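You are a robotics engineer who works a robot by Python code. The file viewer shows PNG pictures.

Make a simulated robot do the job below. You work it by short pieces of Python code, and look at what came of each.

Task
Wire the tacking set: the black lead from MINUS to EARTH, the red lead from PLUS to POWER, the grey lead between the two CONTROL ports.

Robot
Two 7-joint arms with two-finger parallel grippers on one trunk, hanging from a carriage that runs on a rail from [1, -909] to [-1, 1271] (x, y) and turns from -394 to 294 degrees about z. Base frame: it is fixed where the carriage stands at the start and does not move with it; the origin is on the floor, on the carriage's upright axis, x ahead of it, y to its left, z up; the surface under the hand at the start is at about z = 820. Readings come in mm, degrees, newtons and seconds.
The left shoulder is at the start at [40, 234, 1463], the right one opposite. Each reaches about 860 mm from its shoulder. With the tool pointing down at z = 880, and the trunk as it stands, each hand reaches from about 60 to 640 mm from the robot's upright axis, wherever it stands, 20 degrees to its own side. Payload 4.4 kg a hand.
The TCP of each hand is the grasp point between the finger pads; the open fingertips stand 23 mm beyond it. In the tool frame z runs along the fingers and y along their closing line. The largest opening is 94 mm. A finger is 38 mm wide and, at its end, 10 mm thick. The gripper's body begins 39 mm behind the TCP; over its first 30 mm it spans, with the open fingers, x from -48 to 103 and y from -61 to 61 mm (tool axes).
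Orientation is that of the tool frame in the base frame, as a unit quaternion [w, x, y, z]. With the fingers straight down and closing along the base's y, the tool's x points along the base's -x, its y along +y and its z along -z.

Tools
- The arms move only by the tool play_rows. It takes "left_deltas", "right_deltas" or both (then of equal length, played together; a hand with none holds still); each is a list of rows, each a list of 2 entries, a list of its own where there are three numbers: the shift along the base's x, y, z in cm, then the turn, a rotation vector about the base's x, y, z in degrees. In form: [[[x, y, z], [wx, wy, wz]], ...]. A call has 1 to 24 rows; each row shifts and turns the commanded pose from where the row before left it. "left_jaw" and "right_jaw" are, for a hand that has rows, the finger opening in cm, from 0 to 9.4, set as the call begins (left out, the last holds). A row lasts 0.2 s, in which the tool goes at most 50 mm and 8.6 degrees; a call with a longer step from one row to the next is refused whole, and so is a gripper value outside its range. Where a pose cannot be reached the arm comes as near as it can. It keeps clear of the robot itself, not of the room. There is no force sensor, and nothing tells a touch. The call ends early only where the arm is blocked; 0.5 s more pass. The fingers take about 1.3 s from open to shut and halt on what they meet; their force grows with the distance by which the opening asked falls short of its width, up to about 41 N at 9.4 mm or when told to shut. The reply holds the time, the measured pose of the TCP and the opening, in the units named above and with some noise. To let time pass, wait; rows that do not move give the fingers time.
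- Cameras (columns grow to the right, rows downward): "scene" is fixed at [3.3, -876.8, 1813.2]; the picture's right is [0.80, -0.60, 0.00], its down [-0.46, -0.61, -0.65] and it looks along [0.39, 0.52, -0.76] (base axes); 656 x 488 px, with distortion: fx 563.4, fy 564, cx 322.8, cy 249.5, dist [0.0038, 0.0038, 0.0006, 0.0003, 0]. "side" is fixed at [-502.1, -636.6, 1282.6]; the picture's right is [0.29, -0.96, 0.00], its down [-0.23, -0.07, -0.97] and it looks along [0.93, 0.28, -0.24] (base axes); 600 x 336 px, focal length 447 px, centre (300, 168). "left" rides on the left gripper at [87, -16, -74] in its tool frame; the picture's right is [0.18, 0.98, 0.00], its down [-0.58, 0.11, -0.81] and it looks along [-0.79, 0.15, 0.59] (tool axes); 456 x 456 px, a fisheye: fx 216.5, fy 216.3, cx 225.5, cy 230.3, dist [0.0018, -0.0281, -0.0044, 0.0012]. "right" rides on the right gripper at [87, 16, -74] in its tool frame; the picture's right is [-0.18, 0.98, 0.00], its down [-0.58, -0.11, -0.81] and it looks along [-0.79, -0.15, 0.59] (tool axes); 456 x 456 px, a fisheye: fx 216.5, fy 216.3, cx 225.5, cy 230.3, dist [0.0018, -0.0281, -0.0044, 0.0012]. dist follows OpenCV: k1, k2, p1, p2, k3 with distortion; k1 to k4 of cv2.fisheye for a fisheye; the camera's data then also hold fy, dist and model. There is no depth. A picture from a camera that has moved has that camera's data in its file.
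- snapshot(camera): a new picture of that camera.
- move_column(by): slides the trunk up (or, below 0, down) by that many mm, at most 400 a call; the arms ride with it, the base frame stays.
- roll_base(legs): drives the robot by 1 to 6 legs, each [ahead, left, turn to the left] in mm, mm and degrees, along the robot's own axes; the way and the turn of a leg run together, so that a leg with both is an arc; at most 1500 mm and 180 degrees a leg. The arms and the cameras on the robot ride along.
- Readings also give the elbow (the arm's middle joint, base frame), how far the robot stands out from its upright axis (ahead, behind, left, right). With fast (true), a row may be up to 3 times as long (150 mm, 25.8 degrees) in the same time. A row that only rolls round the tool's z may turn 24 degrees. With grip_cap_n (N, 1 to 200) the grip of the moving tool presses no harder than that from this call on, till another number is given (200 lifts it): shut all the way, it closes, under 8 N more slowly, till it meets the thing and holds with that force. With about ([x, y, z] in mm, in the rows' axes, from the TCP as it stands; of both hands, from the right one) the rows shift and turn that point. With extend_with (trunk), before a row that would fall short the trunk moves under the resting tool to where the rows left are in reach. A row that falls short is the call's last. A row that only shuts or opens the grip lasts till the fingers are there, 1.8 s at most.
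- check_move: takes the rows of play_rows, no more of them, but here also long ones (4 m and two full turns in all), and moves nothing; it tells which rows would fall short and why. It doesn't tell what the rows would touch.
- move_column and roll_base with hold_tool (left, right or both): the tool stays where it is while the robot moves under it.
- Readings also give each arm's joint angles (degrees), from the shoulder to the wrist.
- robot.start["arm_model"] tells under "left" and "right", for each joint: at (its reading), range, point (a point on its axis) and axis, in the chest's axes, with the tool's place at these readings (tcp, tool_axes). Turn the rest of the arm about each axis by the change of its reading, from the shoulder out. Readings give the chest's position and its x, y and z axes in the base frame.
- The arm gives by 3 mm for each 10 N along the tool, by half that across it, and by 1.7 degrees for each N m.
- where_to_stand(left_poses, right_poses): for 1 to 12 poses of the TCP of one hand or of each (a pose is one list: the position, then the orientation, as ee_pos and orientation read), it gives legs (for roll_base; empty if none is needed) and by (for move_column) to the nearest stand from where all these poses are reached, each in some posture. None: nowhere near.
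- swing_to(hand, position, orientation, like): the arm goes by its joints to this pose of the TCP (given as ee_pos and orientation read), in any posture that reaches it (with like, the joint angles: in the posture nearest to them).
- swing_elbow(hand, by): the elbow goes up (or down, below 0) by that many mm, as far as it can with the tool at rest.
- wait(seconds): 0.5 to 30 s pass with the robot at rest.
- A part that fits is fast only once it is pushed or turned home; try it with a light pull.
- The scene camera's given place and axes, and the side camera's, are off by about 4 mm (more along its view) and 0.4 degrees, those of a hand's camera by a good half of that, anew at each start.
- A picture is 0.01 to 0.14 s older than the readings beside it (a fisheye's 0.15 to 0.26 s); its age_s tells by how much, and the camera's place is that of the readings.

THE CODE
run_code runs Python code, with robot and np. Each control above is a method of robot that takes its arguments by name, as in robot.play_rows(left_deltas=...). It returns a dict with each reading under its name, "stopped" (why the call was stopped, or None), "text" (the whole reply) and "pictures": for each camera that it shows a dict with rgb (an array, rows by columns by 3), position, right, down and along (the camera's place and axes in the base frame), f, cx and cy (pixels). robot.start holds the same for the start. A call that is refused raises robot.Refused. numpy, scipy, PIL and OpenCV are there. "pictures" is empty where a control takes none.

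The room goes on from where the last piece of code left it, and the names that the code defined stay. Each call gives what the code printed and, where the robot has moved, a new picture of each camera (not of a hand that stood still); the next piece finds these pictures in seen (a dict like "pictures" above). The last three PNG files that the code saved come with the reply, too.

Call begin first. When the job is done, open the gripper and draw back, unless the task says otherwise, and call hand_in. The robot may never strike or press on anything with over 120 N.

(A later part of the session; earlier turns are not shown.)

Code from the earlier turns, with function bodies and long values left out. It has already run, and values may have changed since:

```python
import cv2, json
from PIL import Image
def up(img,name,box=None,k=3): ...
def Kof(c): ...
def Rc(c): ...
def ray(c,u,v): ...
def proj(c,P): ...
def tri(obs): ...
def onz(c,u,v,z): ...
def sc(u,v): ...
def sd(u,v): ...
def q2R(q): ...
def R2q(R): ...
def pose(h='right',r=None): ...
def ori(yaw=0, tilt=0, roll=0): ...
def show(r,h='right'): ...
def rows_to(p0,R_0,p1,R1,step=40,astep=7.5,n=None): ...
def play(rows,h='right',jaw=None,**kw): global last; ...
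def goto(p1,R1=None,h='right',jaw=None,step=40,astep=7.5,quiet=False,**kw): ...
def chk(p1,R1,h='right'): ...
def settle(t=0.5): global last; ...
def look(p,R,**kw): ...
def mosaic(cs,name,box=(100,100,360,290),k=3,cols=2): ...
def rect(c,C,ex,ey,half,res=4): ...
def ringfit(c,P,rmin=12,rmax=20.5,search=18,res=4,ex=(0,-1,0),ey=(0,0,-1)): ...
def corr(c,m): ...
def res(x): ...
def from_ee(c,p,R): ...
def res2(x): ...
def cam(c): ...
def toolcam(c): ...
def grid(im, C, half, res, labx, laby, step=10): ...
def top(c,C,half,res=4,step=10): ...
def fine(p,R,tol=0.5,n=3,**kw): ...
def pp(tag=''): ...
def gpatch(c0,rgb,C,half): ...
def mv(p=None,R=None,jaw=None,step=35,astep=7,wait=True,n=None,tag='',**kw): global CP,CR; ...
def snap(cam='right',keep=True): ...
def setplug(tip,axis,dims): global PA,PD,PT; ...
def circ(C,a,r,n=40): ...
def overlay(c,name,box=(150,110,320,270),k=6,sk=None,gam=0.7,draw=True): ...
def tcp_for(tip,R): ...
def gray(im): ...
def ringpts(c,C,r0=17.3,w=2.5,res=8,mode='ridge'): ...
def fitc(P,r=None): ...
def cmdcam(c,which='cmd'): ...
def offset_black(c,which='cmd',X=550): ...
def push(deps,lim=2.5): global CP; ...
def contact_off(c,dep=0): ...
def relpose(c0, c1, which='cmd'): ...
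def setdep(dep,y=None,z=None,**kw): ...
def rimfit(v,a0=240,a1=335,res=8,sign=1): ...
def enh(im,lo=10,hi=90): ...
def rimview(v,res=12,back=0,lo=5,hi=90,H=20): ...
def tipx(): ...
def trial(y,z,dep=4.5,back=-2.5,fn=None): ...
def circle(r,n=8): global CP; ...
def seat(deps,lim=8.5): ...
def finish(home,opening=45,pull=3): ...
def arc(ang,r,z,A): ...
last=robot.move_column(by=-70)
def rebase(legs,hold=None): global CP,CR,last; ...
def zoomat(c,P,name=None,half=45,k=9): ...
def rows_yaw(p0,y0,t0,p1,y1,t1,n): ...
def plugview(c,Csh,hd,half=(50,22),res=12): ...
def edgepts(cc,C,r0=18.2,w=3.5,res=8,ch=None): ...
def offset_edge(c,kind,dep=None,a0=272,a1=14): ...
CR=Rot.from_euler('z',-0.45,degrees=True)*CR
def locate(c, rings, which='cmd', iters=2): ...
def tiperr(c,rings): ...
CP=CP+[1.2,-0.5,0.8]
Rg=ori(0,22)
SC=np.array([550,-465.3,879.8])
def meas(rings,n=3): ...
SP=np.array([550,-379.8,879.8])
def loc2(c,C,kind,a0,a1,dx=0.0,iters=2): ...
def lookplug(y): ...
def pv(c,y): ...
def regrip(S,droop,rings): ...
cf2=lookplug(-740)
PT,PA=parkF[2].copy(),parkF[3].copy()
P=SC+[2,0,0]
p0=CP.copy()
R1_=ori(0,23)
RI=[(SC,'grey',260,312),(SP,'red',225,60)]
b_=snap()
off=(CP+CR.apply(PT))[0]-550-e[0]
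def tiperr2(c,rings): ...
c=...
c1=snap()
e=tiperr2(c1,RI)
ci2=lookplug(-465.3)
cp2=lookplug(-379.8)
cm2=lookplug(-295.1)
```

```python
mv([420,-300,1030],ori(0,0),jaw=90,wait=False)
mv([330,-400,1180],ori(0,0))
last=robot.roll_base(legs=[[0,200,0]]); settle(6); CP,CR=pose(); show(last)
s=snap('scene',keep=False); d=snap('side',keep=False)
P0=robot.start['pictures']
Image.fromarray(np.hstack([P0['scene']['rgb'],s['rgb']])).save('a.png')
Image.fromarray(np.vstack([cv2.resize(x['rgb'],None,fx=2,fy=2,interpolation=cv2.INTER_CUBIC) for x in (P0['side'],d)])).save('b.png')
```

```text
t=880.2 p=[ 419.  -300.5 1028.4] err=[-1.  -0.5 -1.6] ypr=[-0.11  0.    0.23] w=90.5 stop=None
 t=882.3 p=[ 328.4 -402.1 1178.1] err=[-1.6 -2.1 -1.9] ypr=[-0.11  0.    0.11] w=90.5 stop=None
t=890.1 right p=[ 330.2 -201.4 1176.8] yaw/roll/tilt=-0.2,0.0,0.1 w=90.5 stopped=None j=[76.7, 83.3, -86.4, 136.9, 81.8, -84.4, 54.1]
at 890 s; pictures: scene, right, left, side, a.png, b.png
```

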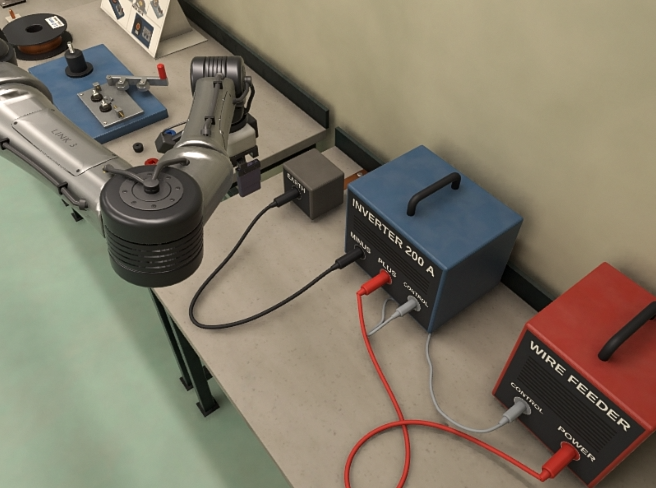

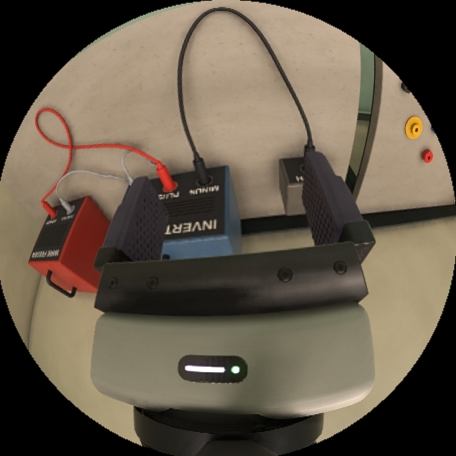

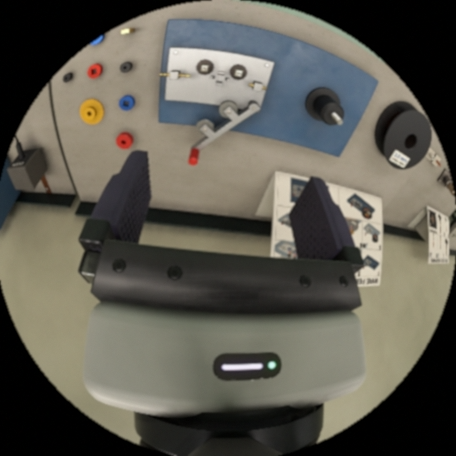

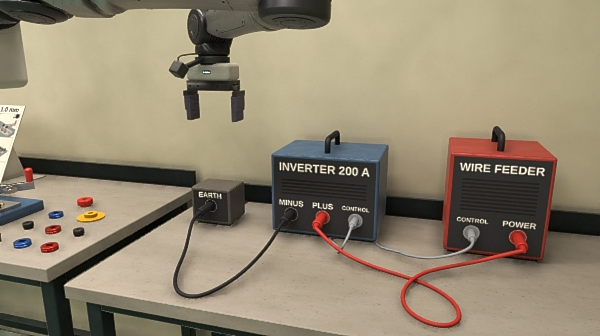

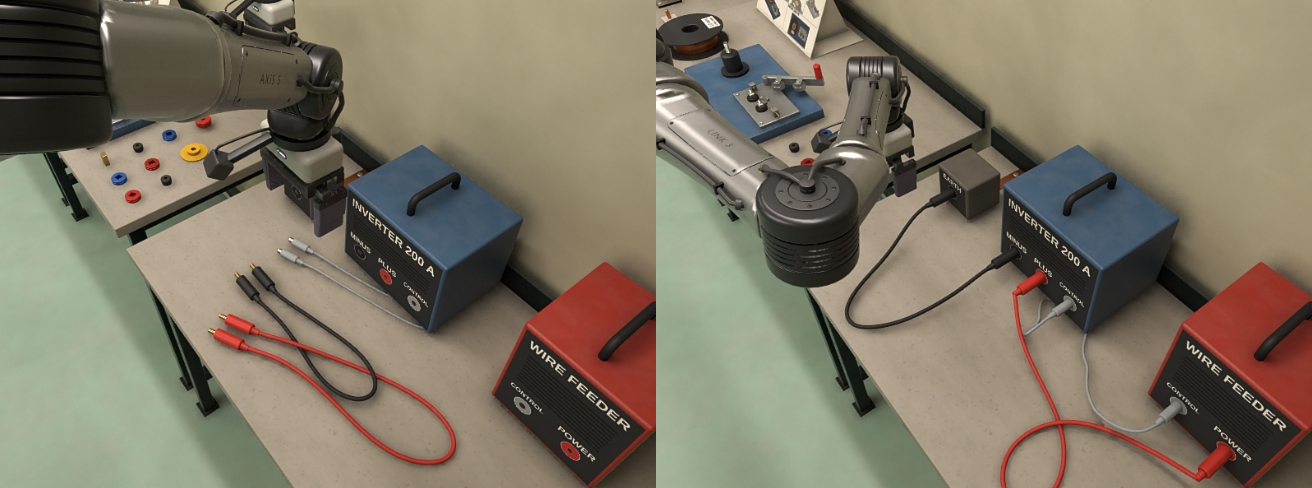

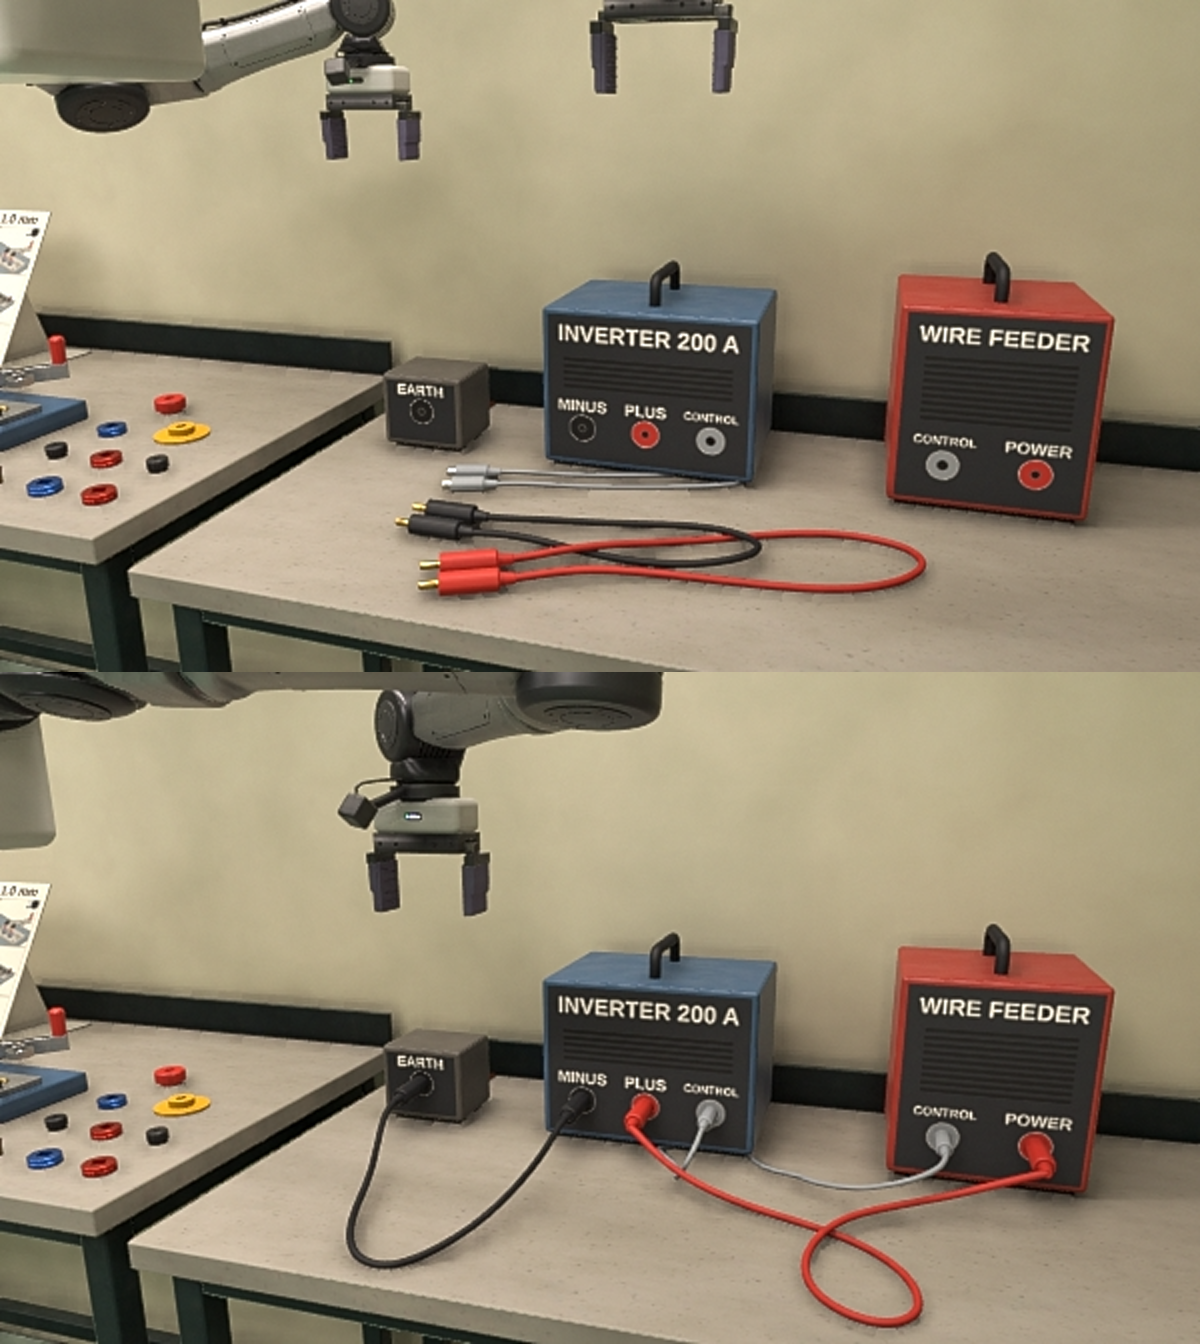

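Request:
hand_in()

```text
Handed in.
```

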